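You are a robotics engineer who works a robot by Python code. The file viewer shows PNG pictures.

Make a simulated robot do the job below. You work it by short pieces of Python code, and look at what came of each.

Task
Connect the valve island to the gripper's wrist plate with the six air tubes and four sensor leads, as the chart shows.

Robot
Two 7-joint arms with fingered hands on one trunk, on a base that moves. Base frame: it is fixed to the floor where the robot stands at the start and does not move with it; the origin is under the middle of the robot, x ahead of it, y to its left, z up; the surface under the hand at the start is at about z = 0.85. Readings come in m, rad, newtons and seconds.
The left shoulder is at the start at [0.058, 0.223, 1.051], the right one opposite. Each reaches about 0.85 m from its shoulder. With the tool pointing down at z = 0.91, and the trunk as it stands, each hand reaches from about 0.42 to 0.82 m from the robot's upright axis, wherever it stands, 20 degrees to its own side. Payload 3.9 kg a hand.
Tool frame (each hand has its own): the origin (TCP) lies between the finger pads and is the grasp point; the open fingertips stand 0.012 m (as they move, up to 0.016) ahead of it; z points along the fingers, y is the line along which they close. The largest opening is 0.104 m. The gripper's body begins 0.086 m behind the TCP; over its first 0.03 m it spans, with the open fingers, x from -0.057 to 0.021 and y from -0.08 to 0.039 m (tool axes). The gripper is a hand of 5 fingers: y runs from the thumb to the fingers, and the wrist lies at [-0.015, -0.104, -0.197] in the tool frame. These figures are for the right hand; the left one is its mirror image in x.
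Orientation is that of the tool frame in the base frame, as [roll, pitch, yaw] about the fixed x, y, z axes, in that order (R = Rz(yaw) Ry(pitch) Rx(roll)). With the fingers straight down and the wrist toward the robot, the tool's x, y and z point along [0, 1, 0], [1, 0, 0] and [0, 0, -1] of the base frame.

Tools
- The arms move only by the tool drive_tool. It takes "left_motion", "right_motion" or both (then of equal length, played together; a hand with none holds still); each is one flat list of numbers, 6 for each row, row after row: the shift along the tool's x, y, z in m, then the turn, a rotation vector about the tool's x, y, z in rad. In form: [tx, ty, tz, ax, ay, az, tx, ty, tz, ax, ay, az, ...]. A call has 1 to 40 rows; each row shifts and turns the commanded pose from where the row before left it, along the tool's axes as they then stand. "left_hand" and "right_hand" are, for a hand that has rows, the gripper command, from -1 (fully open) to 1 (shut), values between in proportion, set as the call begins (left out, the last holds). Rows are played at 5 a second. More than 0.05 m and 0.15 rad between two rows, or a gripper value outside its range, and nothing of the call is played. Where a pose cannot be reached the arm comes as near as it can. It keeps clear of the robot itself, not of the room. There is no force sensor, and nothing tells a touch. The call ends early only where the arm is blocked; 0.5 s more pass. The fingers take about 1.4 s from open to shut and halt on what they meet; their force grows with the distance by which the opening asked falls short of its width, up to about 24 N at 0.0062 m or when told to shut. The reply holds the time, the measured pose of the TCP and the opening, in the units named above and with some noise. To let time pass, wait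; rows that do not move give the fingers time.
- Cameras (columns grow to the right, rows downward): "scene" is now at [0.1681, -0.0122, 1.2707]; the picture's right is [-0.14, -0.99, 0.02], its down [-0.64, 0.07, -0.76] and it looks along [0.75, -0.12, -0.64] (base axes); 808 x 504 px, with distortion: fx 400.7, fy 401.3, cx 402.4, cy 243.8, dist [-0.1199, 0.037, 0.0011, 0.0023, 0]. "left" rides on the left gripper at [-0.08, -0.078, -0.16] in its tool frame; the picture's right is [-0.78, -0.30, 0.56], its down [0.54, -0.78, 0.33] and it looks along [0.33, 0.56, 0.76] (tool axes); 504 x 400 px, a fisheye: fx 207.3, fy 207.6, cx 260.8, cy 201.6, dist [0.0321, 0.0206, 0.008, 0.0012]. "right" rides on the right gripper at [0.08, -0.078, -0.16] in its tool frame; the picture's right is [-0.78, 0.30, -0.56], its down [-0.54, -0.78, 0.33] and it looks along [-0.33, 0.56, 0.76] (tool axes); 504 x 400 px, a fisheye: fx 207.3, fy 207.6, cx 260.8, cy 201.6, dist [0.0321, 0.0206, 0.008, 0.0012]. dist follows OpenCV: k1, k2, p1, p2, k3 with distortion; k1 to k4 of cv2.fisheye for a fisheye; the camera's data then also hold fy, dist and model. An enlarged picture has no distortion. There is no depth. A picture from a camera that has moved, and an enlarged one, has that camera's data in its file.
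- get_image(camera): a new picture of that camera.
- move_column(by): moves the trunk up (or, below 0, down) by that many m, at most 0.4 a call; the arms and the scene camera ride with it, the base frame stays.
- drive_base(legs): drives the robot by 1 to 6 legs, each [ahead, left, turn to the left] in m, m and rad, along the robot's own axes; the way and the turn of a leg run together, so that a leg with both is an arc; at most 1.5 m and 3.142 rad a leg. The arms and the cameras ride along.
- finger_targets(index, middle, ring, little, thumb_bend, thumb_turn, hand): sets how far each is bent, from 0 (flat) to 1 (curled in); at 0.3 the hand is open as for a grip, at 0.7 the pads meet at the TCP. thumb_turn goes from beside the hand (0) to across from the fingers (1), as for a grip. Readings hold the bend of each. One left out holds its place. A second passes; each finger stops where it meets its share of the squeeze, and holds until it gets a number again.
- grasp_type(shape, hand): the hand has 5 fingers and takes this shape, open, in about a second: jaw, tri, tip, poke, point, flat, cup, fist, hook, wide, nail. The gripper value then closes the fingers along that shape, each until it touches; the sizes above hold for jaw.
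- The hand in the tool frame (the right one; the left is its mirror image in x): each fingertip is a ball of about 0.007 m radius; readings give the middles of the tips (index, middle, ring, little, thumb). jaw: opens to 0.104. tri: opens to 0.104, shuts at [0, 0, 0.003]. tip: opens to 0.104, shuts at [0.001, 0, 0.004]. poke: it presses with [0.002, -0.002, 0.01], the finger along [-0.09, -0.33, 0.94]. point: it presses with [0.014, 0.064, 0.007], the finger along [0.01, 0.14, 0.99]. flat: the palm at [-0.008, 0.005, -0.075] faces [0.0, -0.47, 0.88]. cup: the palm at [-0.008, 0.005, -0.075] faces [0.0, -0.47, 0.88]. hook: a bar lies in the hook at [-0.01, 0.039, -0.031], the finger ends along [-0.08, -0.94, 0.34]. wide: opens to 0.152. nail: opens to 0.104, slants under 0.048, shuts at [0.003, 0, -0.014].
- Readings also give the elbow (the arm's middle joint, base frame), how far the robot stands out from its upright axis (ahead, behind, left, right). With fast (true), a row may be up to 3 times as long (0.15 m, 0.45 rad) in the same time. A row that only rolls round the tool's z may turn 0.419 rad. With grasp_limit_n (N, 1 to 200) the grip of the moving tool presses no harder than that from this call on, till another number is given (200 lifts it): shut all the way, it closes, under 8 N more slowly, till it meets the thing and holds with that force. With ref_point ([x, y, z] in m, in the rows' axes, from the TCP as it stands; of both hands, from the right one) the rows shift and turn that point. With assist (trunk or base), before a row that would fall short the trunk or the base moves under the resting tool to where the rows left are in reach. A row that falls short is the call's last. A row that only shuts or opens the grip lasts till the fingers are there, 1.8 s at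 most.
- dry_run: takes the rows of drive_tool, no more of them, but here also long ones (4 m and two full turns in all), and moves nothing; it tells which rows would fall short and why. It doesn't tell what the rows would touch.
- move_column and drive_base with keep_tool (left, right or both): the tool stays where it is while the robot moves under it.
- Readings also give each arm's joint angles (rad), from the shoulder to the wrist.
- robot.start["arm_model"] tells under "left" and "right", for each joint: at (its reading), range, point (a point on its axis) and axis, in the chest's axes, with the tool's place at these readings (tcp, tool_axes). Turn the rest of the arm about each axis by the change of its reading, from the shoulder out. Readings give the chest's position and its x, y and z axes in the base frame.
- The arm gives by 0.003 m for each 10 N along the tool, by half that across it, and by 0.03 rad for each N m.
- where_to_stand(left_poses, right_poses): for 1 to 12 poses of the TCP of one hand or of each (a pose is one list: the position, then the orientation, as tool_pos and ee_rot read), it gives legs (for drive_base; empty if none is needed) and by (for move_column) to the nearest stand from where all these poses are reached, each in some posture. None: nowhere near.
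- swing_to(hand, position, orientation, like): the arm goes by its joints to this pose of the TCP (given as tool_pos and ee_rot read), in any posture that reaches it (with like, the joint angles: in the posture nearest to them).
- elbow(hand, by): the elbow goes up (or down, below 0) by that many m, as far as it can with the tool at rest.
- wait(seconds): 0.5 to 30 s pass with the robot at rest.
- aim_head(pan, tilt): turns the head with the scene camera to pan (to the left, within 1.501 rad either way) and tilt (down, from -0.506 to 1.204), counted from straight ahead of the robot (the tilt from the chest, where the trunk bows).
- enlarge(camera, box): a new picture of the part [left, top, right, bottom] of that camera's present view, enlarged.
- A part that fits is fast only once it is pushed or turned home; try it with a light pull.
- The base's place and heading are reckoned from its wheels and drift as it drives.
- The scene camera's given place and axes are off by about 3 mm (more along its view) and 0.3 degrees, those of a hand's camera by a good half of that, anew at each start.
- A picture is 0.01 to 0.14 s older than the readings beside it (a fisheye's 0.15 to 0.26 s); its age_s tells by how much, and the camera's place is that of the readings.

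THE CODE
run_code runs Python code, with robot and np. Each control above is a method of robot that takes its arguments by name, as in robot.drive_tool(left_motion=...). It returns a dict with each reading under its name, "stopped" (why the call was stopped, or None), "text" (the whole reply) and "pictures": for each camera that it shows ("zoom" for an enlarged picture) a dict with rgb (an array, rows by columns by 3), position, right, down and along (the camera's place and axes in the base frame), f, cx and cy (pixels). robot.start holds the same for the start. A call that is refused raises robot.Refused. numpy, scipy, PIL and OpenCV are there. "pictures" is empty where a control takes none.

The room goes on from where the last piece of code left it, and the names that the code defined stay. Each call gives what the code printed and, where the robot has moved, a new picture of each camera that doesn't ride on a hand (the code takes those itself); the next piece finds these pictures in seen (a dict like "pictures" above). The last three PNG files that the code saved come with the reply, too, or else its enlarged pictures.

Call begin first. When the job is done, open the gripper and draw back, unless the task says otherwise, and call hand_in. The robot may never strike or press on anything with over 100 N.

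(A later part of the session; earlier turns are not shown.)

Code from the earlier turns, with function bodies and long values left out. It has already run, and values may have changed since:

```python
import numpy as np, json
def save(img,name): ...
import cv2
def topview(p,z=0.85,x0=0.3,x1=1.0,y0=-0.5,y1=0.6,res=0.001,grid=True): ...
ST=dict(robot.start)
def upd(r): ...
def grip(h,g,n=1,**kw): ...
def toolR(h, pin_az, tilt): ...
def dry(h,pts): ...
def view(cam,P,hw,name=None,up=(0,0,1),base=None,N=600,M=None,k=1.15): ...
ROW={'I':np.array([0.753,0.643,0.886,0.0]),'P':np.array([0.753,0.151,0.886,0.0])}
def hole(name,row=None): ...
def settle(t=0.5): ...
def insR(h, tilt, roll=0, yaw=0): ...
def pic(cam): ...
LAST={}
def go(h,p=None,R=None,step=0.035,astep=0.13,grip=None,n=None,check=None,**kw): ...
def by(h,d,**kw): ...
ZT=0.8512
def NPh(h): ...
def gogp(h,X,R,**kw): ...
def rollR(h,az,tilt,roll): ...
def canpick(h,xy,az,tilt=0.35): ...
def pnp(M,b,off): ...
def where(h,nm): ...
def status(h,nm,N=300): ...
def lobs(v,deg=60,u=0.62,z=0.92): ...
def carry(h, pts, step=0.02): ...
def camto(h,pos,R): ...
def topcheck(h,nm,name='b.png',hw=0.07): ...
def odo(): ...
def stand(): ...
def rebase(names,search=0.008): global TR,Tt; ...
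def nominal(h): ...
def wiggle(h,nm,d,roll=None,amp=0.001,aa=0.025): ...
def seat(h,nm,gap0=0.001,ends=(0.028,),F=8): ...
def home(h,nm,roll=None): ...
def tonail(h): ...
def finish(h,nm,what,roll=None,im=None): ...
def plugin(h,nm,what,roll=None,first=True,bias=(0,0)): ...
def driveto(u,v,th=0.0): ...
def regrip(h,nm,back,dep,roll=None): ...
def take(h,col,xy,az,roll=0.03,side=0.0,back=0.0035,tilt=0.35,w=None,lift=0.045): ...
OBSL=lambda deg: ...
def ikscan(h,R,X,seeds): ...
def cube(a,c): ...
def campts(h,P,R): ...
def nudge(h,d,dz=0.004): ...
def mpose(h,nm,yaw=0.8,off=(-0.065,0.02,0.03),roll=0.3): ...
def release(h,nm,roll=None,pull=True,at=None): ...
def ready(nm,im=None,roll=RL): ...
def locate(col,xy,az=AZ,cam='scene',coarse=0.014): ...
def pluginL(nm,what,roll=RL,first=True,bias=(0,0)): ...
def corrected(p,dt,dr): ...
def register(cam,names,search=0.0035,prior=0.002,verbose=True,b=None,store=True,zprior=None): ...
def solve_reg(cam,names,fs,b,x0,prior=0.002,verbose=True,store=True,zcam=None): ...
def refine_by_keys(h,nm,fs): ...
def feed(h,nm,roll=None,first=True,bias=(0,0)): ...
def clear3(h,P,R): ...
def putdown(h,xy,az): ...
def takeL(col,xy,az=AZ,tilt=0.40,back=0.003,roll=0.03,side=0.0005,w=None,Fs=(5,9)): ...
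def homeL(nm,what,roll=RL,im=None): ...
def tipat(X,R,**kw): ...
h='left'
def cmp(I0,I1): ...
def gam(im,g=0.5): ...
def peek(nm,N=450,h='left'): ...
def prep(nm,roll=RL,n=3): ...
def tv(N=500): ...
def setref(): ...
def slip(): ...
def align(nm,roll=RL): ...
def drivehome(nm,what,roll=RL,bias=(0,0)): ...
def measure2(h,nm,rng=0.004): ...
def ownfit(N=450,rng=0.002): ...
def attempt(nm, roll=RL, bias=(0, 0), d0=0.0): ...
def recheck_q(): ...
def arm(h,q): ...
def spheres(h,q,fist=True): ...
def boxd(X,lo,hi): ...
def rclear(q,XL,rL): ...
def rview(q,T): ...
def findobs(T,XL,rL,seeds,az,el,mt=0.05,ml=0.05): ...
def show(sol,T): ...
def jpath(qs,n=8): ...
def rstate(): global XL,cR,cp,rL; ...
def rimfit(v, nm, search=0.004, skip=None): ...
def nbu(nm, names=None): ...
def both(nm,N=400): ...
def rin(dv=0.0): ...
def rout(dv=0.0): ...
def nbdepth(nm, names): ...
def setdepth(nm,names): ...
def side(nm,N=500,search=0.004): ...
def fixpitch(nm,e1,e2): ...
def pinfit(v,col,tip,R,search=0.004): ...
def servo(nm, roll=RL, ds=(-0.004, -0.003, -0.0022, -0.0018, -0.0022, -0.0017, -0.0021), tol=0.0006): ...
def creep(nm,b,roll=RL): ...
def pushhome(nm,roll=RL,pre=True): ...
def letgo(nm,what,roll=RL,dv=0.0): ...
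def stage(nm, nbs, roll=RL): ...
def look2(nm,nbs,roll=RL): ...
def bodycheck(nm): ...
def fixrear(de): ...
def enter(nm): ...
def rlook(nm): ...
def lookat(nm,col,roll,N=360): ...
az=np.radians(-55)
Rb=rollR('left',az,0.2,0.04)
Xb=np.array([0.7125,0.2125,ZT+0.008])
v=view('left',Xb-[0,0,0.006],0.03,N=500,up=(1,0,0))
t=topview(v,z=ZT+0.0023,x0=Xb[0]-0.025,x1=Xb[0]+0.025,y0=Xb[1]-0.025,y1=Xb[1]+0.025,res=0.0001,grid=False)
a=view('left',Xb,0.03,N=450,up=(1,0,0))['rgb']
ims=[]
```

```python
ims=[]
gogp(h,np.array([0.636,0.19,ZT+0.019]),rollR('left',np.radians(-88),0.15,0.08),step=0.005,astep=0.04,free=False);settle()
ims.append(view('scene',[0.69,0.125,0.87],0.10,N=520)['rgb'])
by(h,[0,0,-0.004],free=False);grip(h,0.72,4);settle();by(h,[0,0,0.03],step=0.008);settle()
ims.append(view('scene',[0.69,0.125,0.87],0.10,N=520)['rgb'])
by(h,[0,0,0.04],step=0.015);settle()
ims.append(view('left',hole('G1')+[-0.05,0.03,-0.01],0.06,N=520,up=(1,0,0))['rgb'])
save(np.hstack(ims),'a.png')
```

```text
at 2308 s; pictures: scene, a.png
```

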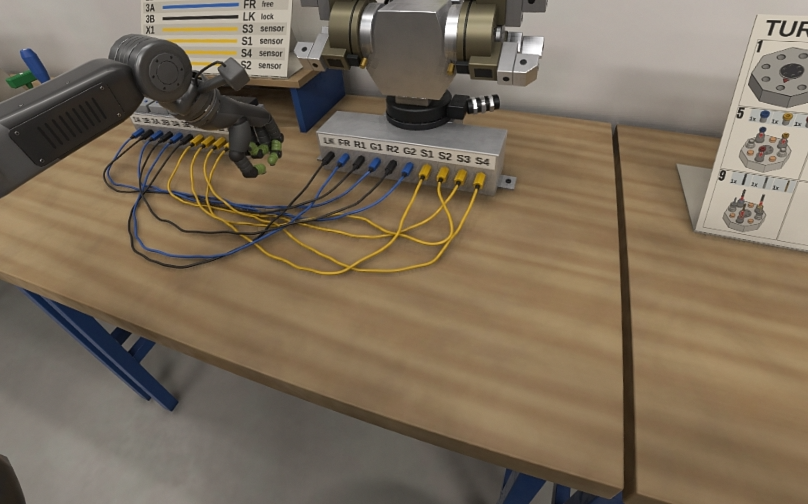

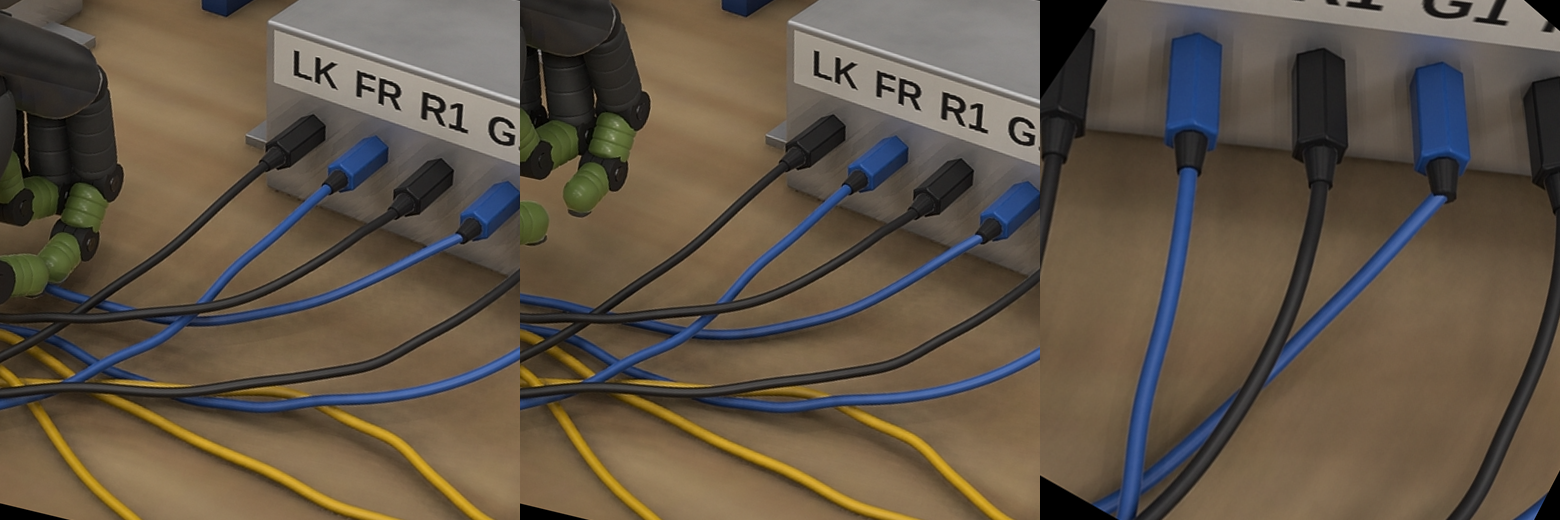

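```python
go('left',[0.55,0.15,1.02],insR('left',0.2,0.2,-0.6))
driveto(0.04,0.22)
R=insR('left',0.15,0.3,-0.3);P=camto('left',[ROW['I'][0]-0.006 if 'I' in ROW else hole('3A')[0]-0.006,0.50,1.125],R)
print(list(ROW.keys()),hole('3A'),P,dry('left',[(P,R)]).split('\n')[0])
go('left',P+[-0.05,0,0.01],R,step=0.02);settle()
save(pic('left')['rgb'],'b.png')
go('left',P,R,step=0.01);settle()
ims=[view('left',X+[-0.012,0,0],0.062,N=1100,M=480,up=(1,0,0))['rgb'] for X in((hole('1B')+hole('2A'))/2,(hole('3A')+hole('3B'))/2,(hole('X2')+hole('X3'))/2)]
save(np.vstack([gam(i,0.75) for i in ims]),'a.png')
```

```text
stand [0.0454 0.219  0.0083] fix [-5.9 -3.4  0. ] -0.0031
['I', 'P'] [0.7559 0.5178 0.8884] [0.7032 0.5393 0.9394] every row is in reach
at 2319 s; pictures: scene, b.png, a.png
```

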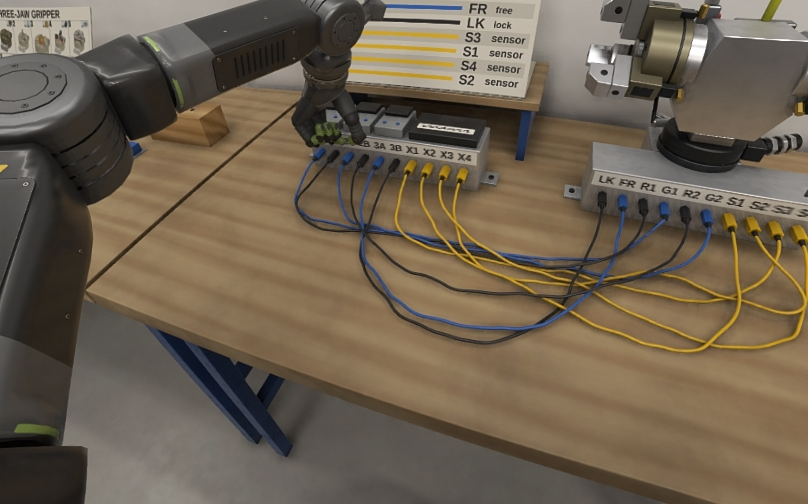

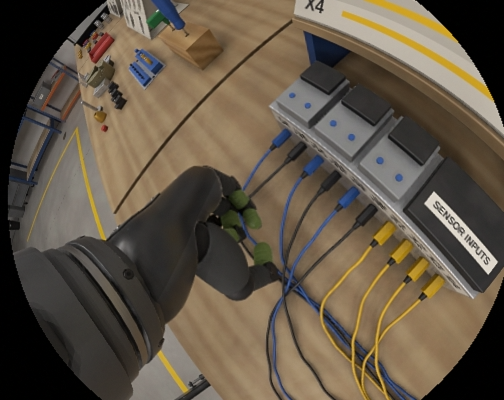

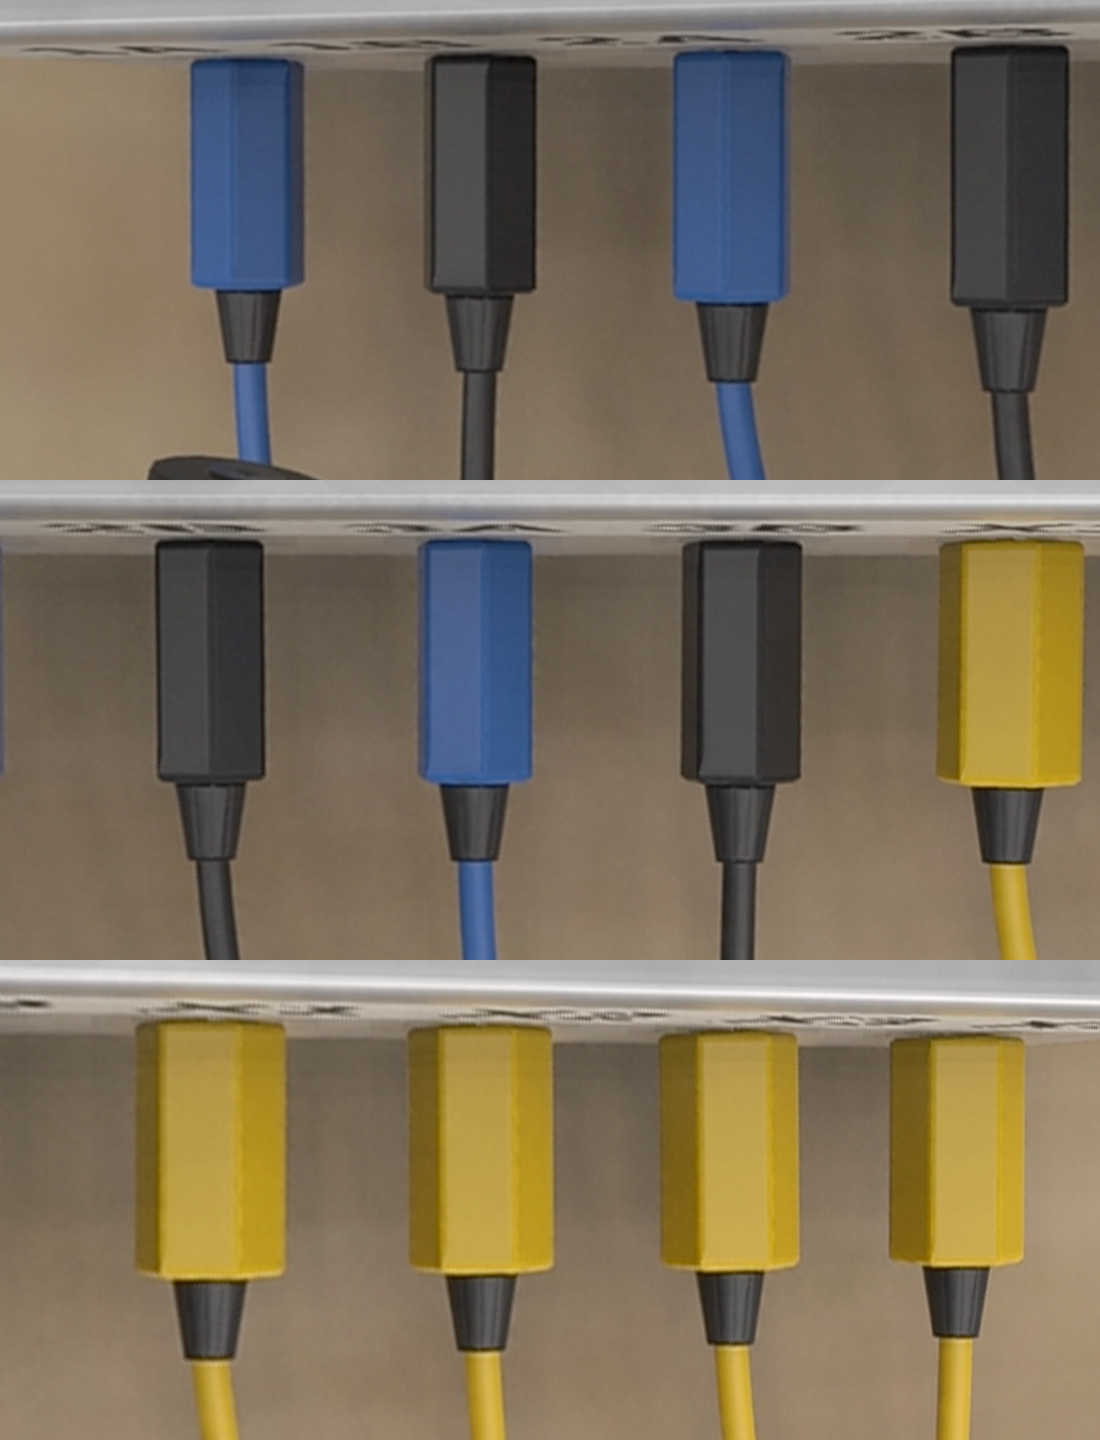

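```python
go('left',P+[-0.08,0,0.02],R,step=0.02)
go('left',[0.42,0.70,1.08],toolR('left',-0.9,0.3));upd(robot.aim_head(pan=0.2,tilt=0.45));settle()
p=pic('scene')
def tile(x0,x1,y0,y1,res=0.0003):
    c=np.array([(x0+x1)/2,(y0+y1)/2,ZT]);v=view('scene',c,0.17,N=1200,base=p);return topview(v,z=ZT+0.004,x0=x0,x1=x1,y0=y0,y1=y1,res=res,grid=False)
save(np.hstack([tile(0.53,0.82,y0,y0+0.2) for y0 in(0.5,0.3)]),'a.png')
save(np.hstack([tile(0.53,0.82,y0,y0+0.2) for y0 in(0.1,-0.1)]),'b.png')
save(view('scene',[0.92,0.5,1.1],0.2,N=700,base=p)['rgb'],'c.png')
```

```text
at 2324 s; pictures: scene, a.png, b.png, c.png
```

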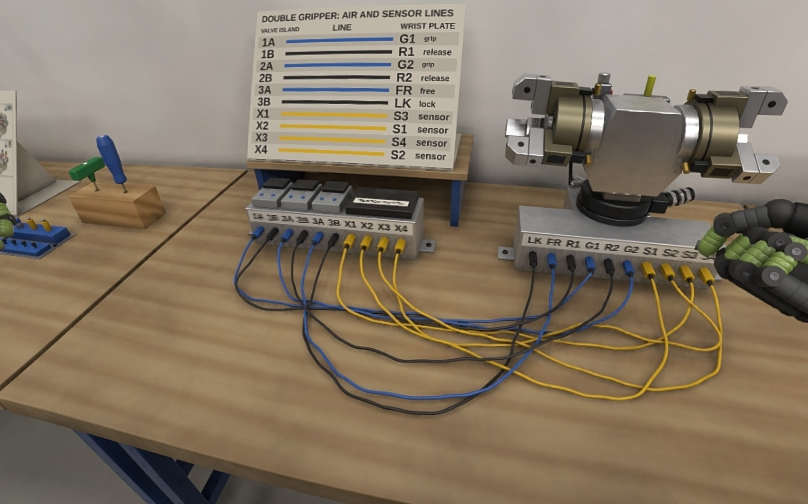

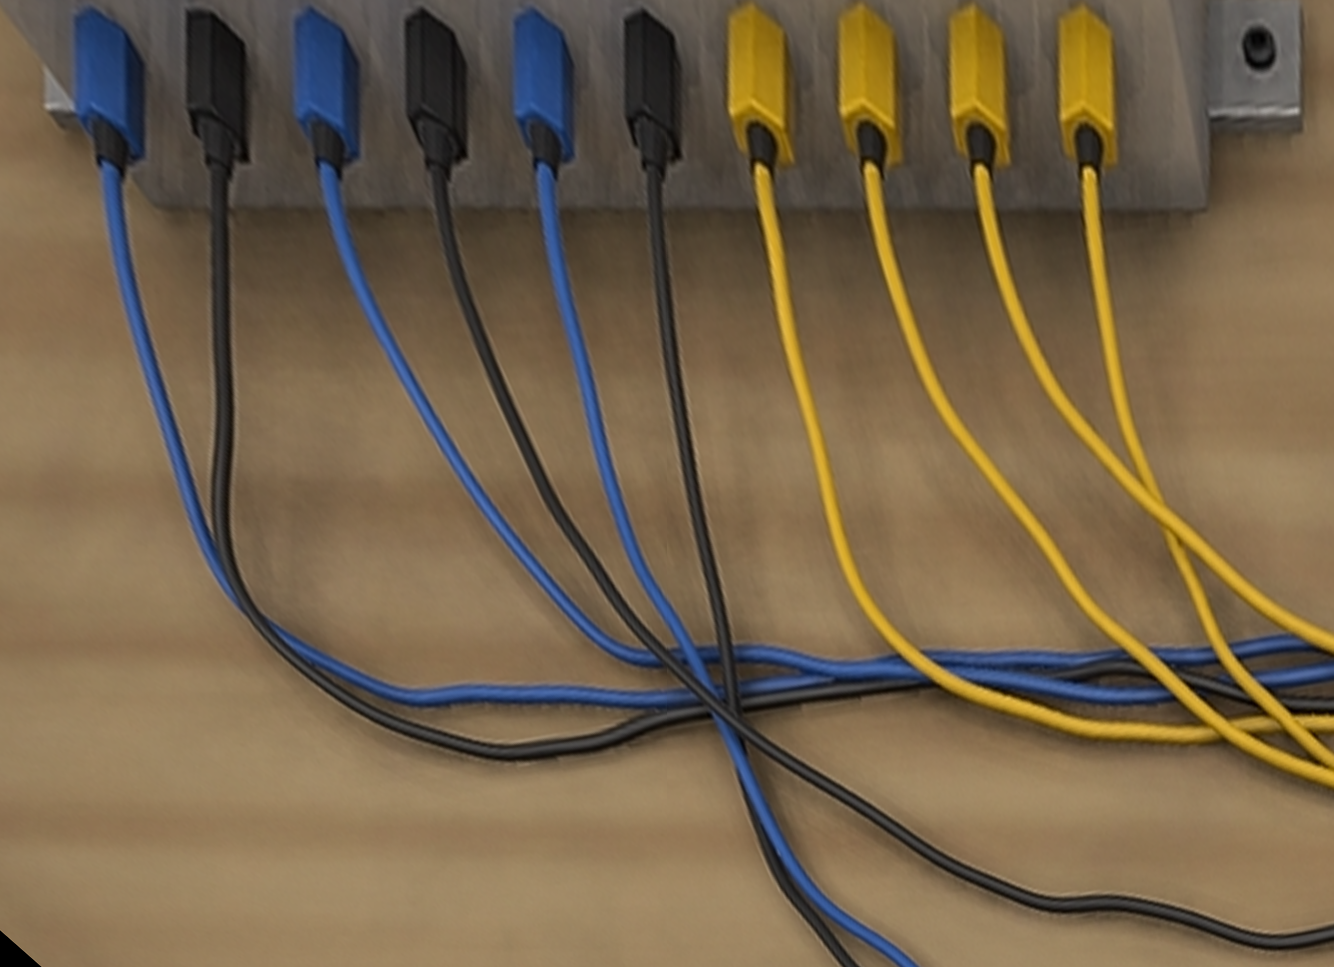

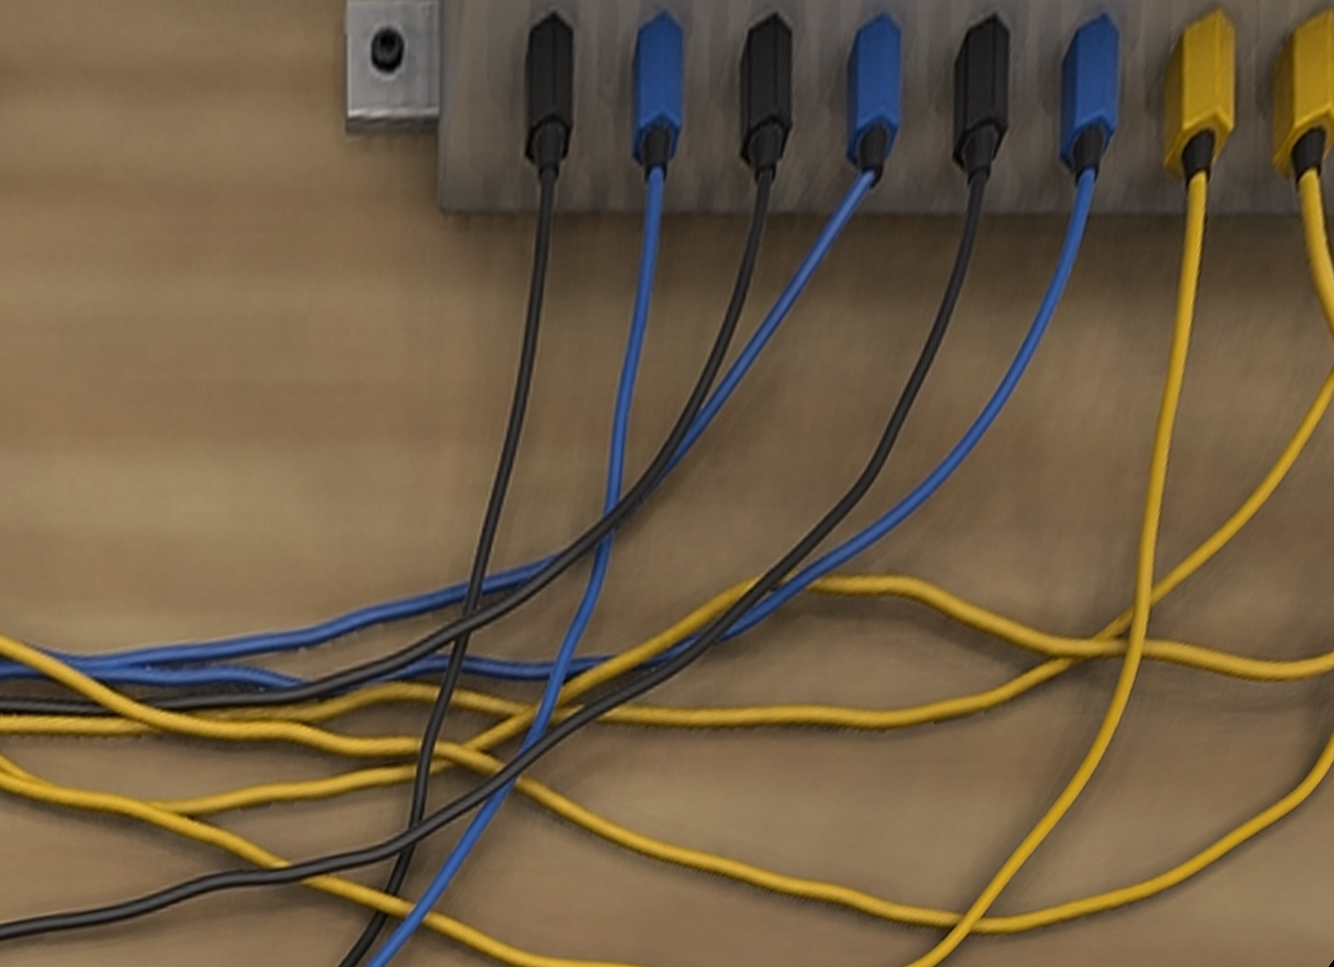

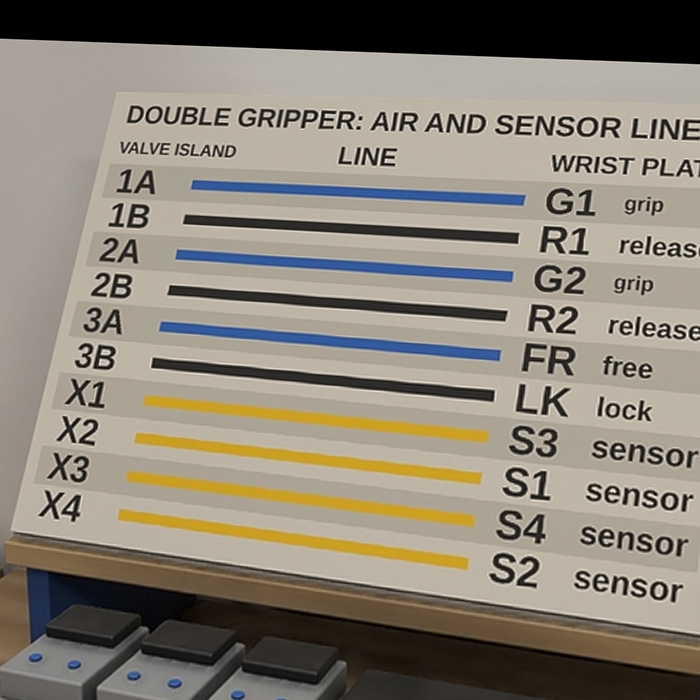

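```python
r = robot.grasp_type(shape='jaw', hand='right')
print(r['text'][:900])
try:
    upd(r)
except Exception as e:
    print('upd', e)
r = robot.drive_tool(left_motion=[0]*18, left_hand=-1)
print(r['text'][:900])
try:
    upd(r)
except Exception as e:
    print('upd', e)
from PIL import Image
p = robot.get_image(camera='scene')['pictures']['scene']
Image.fromarray(p['rgb']).resize((1616,1008), Image.LANCZOS).save('final_scene.png')
```

```text
time: 2325.3
left_tool_pos: [0.6602, 0.4733, 1.0783]
left_ee_rot: [3.14, 0.302, 1.827]
left_grip_width: 0.0145
left_shape: nail
left_bend: [0.73, 0.93, 0.95, 0.96, 0.5, 1.0]
left_fingertips: [[-0.0029, 0.0158, -0.0131], [0.0084, -0.0039, -0.0472], [0.0242, -0.0069, -0.0554], [0.036, -0.0076, -0.0617], [-0.0008, -0.0146, -0.0139]]
left_joint angles: [2.658, 1.646, -1.674, 1.967, 1.428, -1.761, 0.997]
left_elbow: [0.3875, 0.6657, 1.0484]
right_tool_pos: [0.4789, -0.1415, 1.1188]
right_ee_rot: [-1.468, 0.294, -0.76]
right_grip_width: 0.0972
right_shape: jaw
right_bend: [0.32, 0.33, 0.38, 0.41, 0.33, 0.97]
right_fingertips: [[0.0061, 0.0564, 0.004], [-0.0102, 0.0554, 0.0049], [-0.0287, 0.0491, 0.0017], [-0.0438, 0.047, -0.0136], [0.0013, -0.0551, 0.0026]]
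right_joint angles: [1.99, 1.241, -1.375, 1.929, -0.693, 1.089, -0.347]
right_elbow: [0.0718, -0.3726, 1.0906]
trunk travel left (down, up
time: 2331.0
left_tool_pos: [0.6602, 0.4733, 1.0783]
left_ee_rot: [3.14, 0.302, 1.827]
left_grip_width: 0.0963
left_shape: nail
left_bend: [0.32, 0.93, 0.95, 0.96, 0.3, 0.97]
left_fingertips: [[0.0003, 0.0584, 0.0022], [0.0084, -0.0039, -0.0472], [0.0242, -0.0069, -0.0554], [0.036, -0.0076, -0.0617], [0.0004, -0.0602, 0.0016]]
left_joint angles: [2.658, 1.646, -1.674, 1.967, 1.428, -1.761, 0.997]
left_elbow: [0.3875, 0.6657, 1.0484]
right_tool_pos: [0.4788, -0.1417, 1.1188]
right_ee_rot: [-1.468, 0.294, -0.76]
right_grip_width: 0.0978
right_shape: jaw
right_bend: [0.31, 0.3, 0.3, 0.33, 0.34, 0.97]
right_fingertips: [[0.0059, 0.0564, 0.0032], [-0.0113, 0.0597, 0.0042], [-0.0285, 0.0598, 0.0009], [-0.0432, 0.0539, -0.0178], [0.0003, -0.0598, 0.0017]]
right_joint angles: [1.99, 1.243, -1.375, 1.929, -0.693, 1.091, -0.347]
right_elbow: [0.0718, -0.3726, 1.0906]
left joints allow a turn about
at 2332 s; pictures: scene, final_scene.png
```

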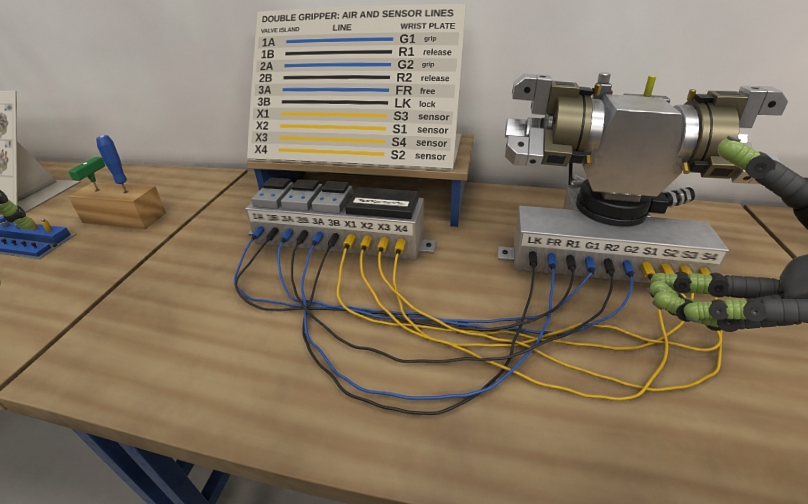

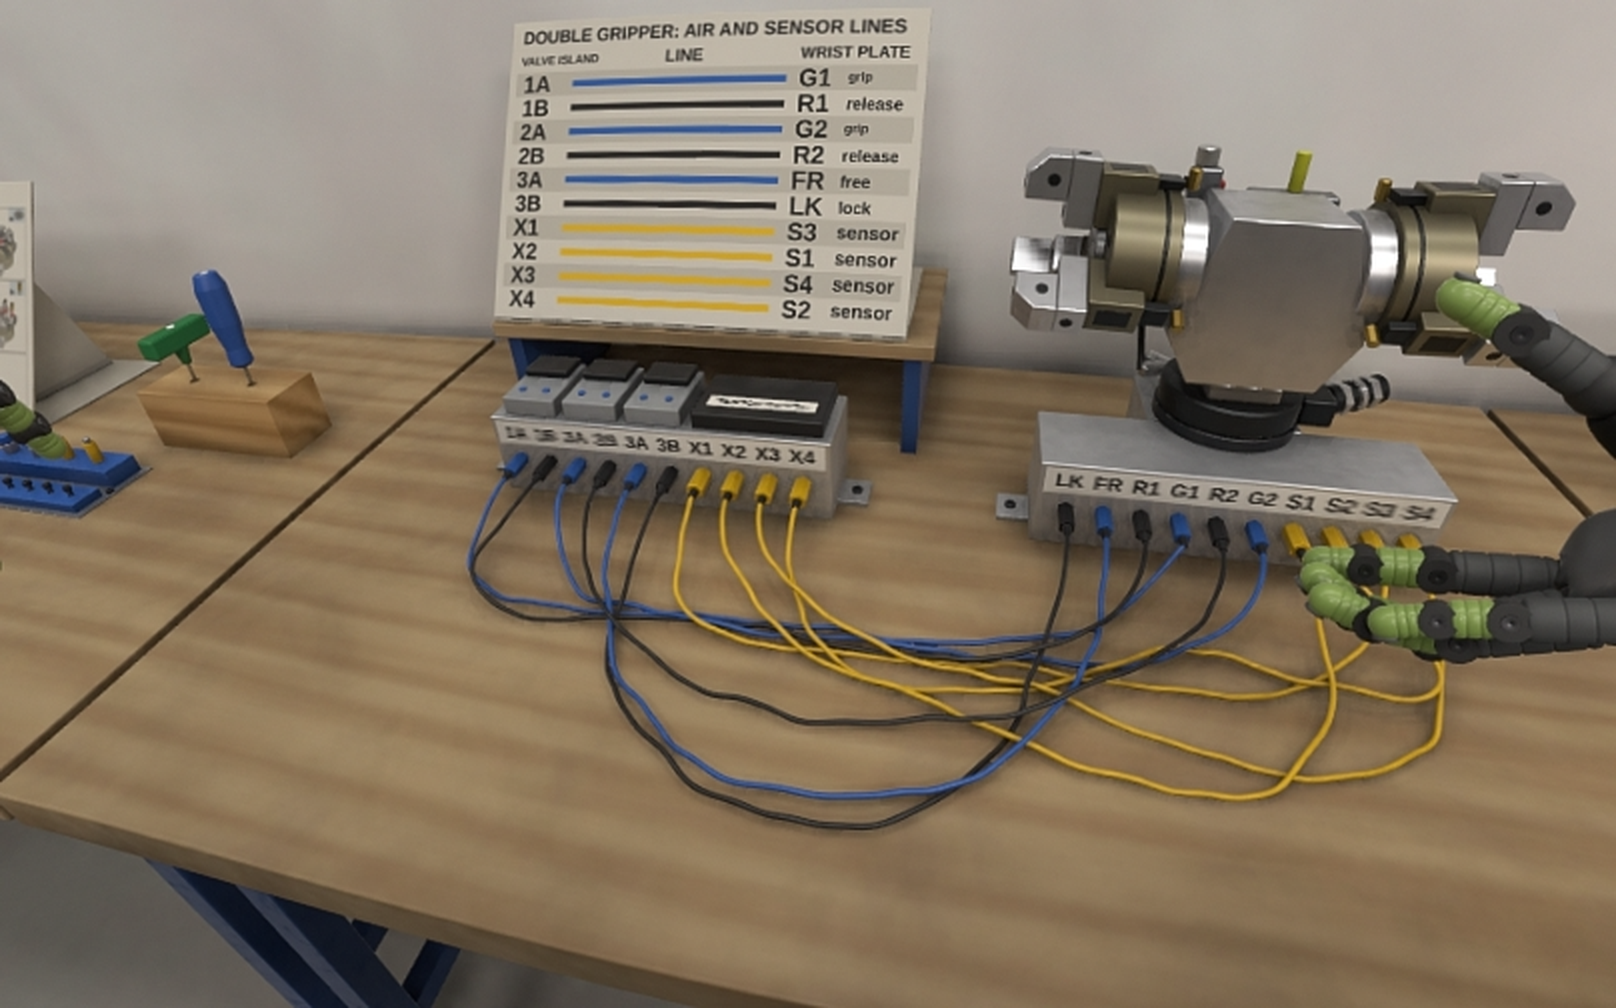

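```python
r = driveto(-0.10,0.22)
try:
    print(r['stopped'])
except Exception as e:
    print(r)
r = robot.wait(seconds=2)
print(r['text'][:700])
p = robot.get_image(camera='scene')['pictures']['scene']
Image.fromarray(p['rgb']).resize((1616,1008), Image.LANCZOS).save('final_scene.png')
```

```text
stand [-0.1031  0.2166 -0.0027] fix [ 4.3  3.8 -0. ] 0.0021
None
time: 2338.6
left_tool_pos: [0.5335, 0.5256, 1.0777]
left_ee_rot: [3.14, 0.303, 1.817]
left_grip_width: 0.0963
left_shape: nail
left_bend: [0.32, 0.93, 0.95, 0.96, 0.3, 0.97]
left_fingertips: [[0.0003, 0.0584, 0.0022], [0.0084, -0.0039, -0.0472], [0.0242, -0.0069, -0.0554], [0.036, -0.0076, -0.0617], [0.0004, -0.0602, 0.0016]]
left_joint angles: [2.658, 1.646, -1.674, 1.967, 1.428, -1.761, 0.997]
left_elbow: [0.2621, 0.7246, 1.0487]
right_tool_pos: [0.3436, -0.0871, 1.1196]
right_ee_rot: [-1.468, 0.293, -0.77]
right_grip_width: 0.0978
right_shape: jaw
right_bend: [0.31, 0.3, 0.3, 0.33, 0.34, 0.97]
right_fingertips: [[0.0059, 0.0564, 0.0032], [-0.0113, 0.0597, 0.0042], [-0.0285, 0.0598, 0.000
at 2339 s; pictures: scene, final_scene.png
```

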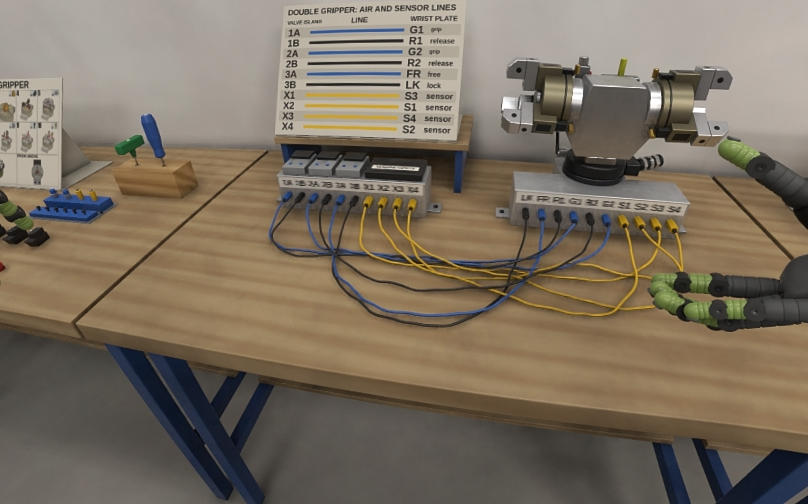

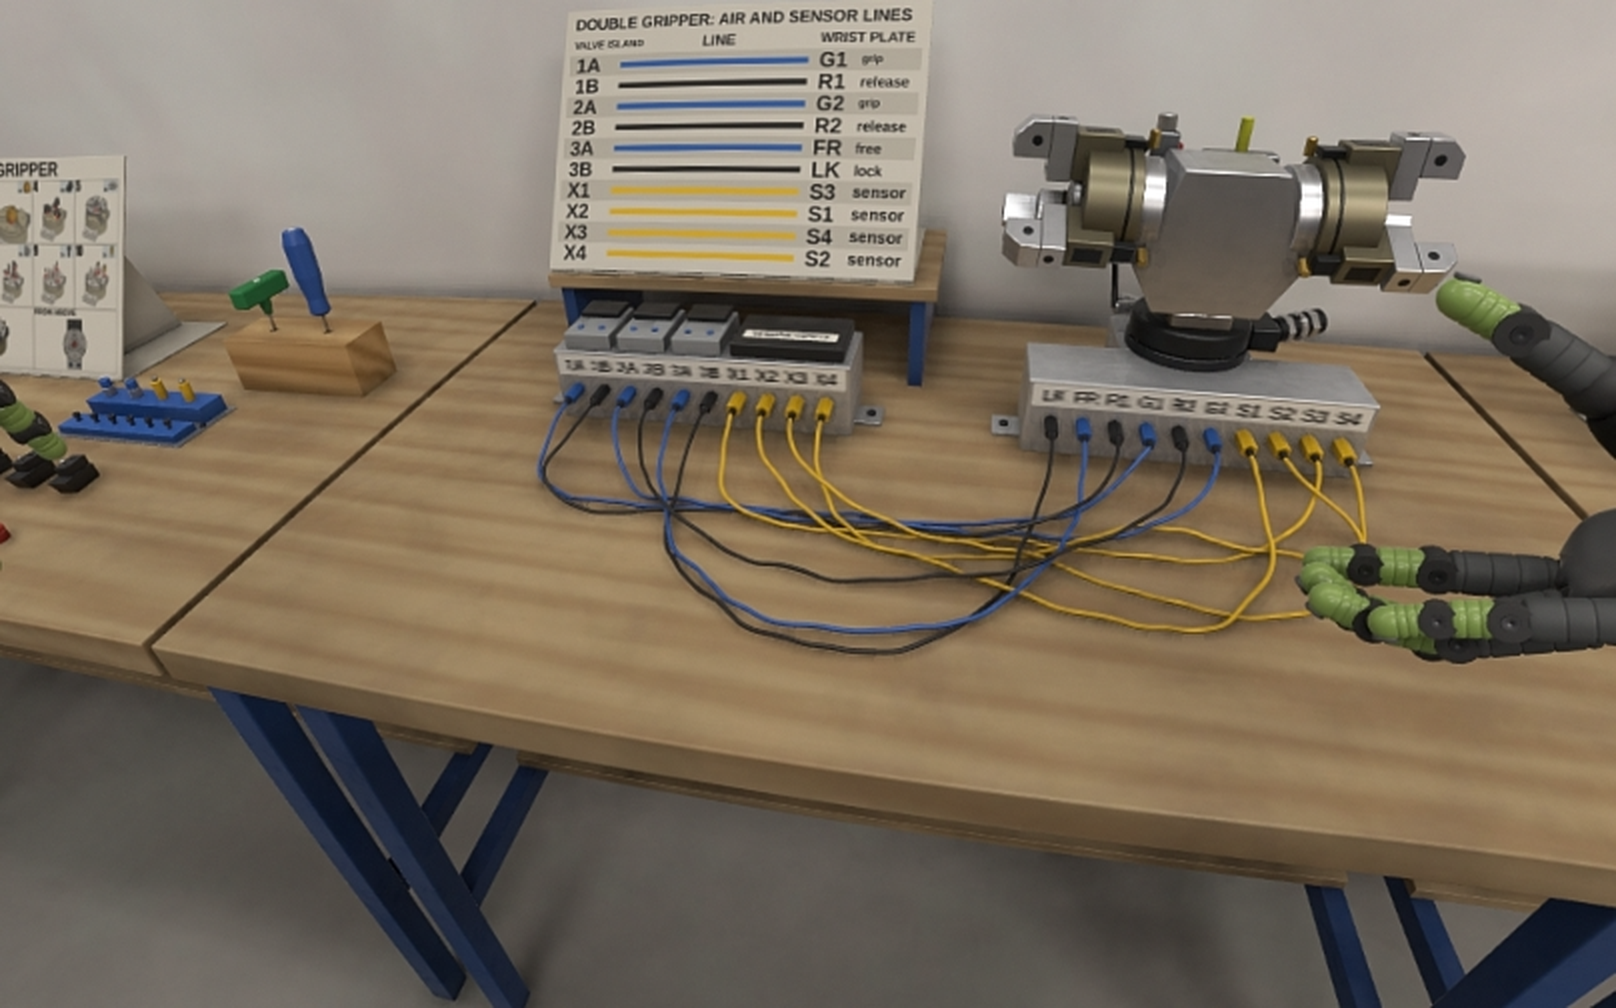

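Request:
hand_in()

```text
Handed in.
```

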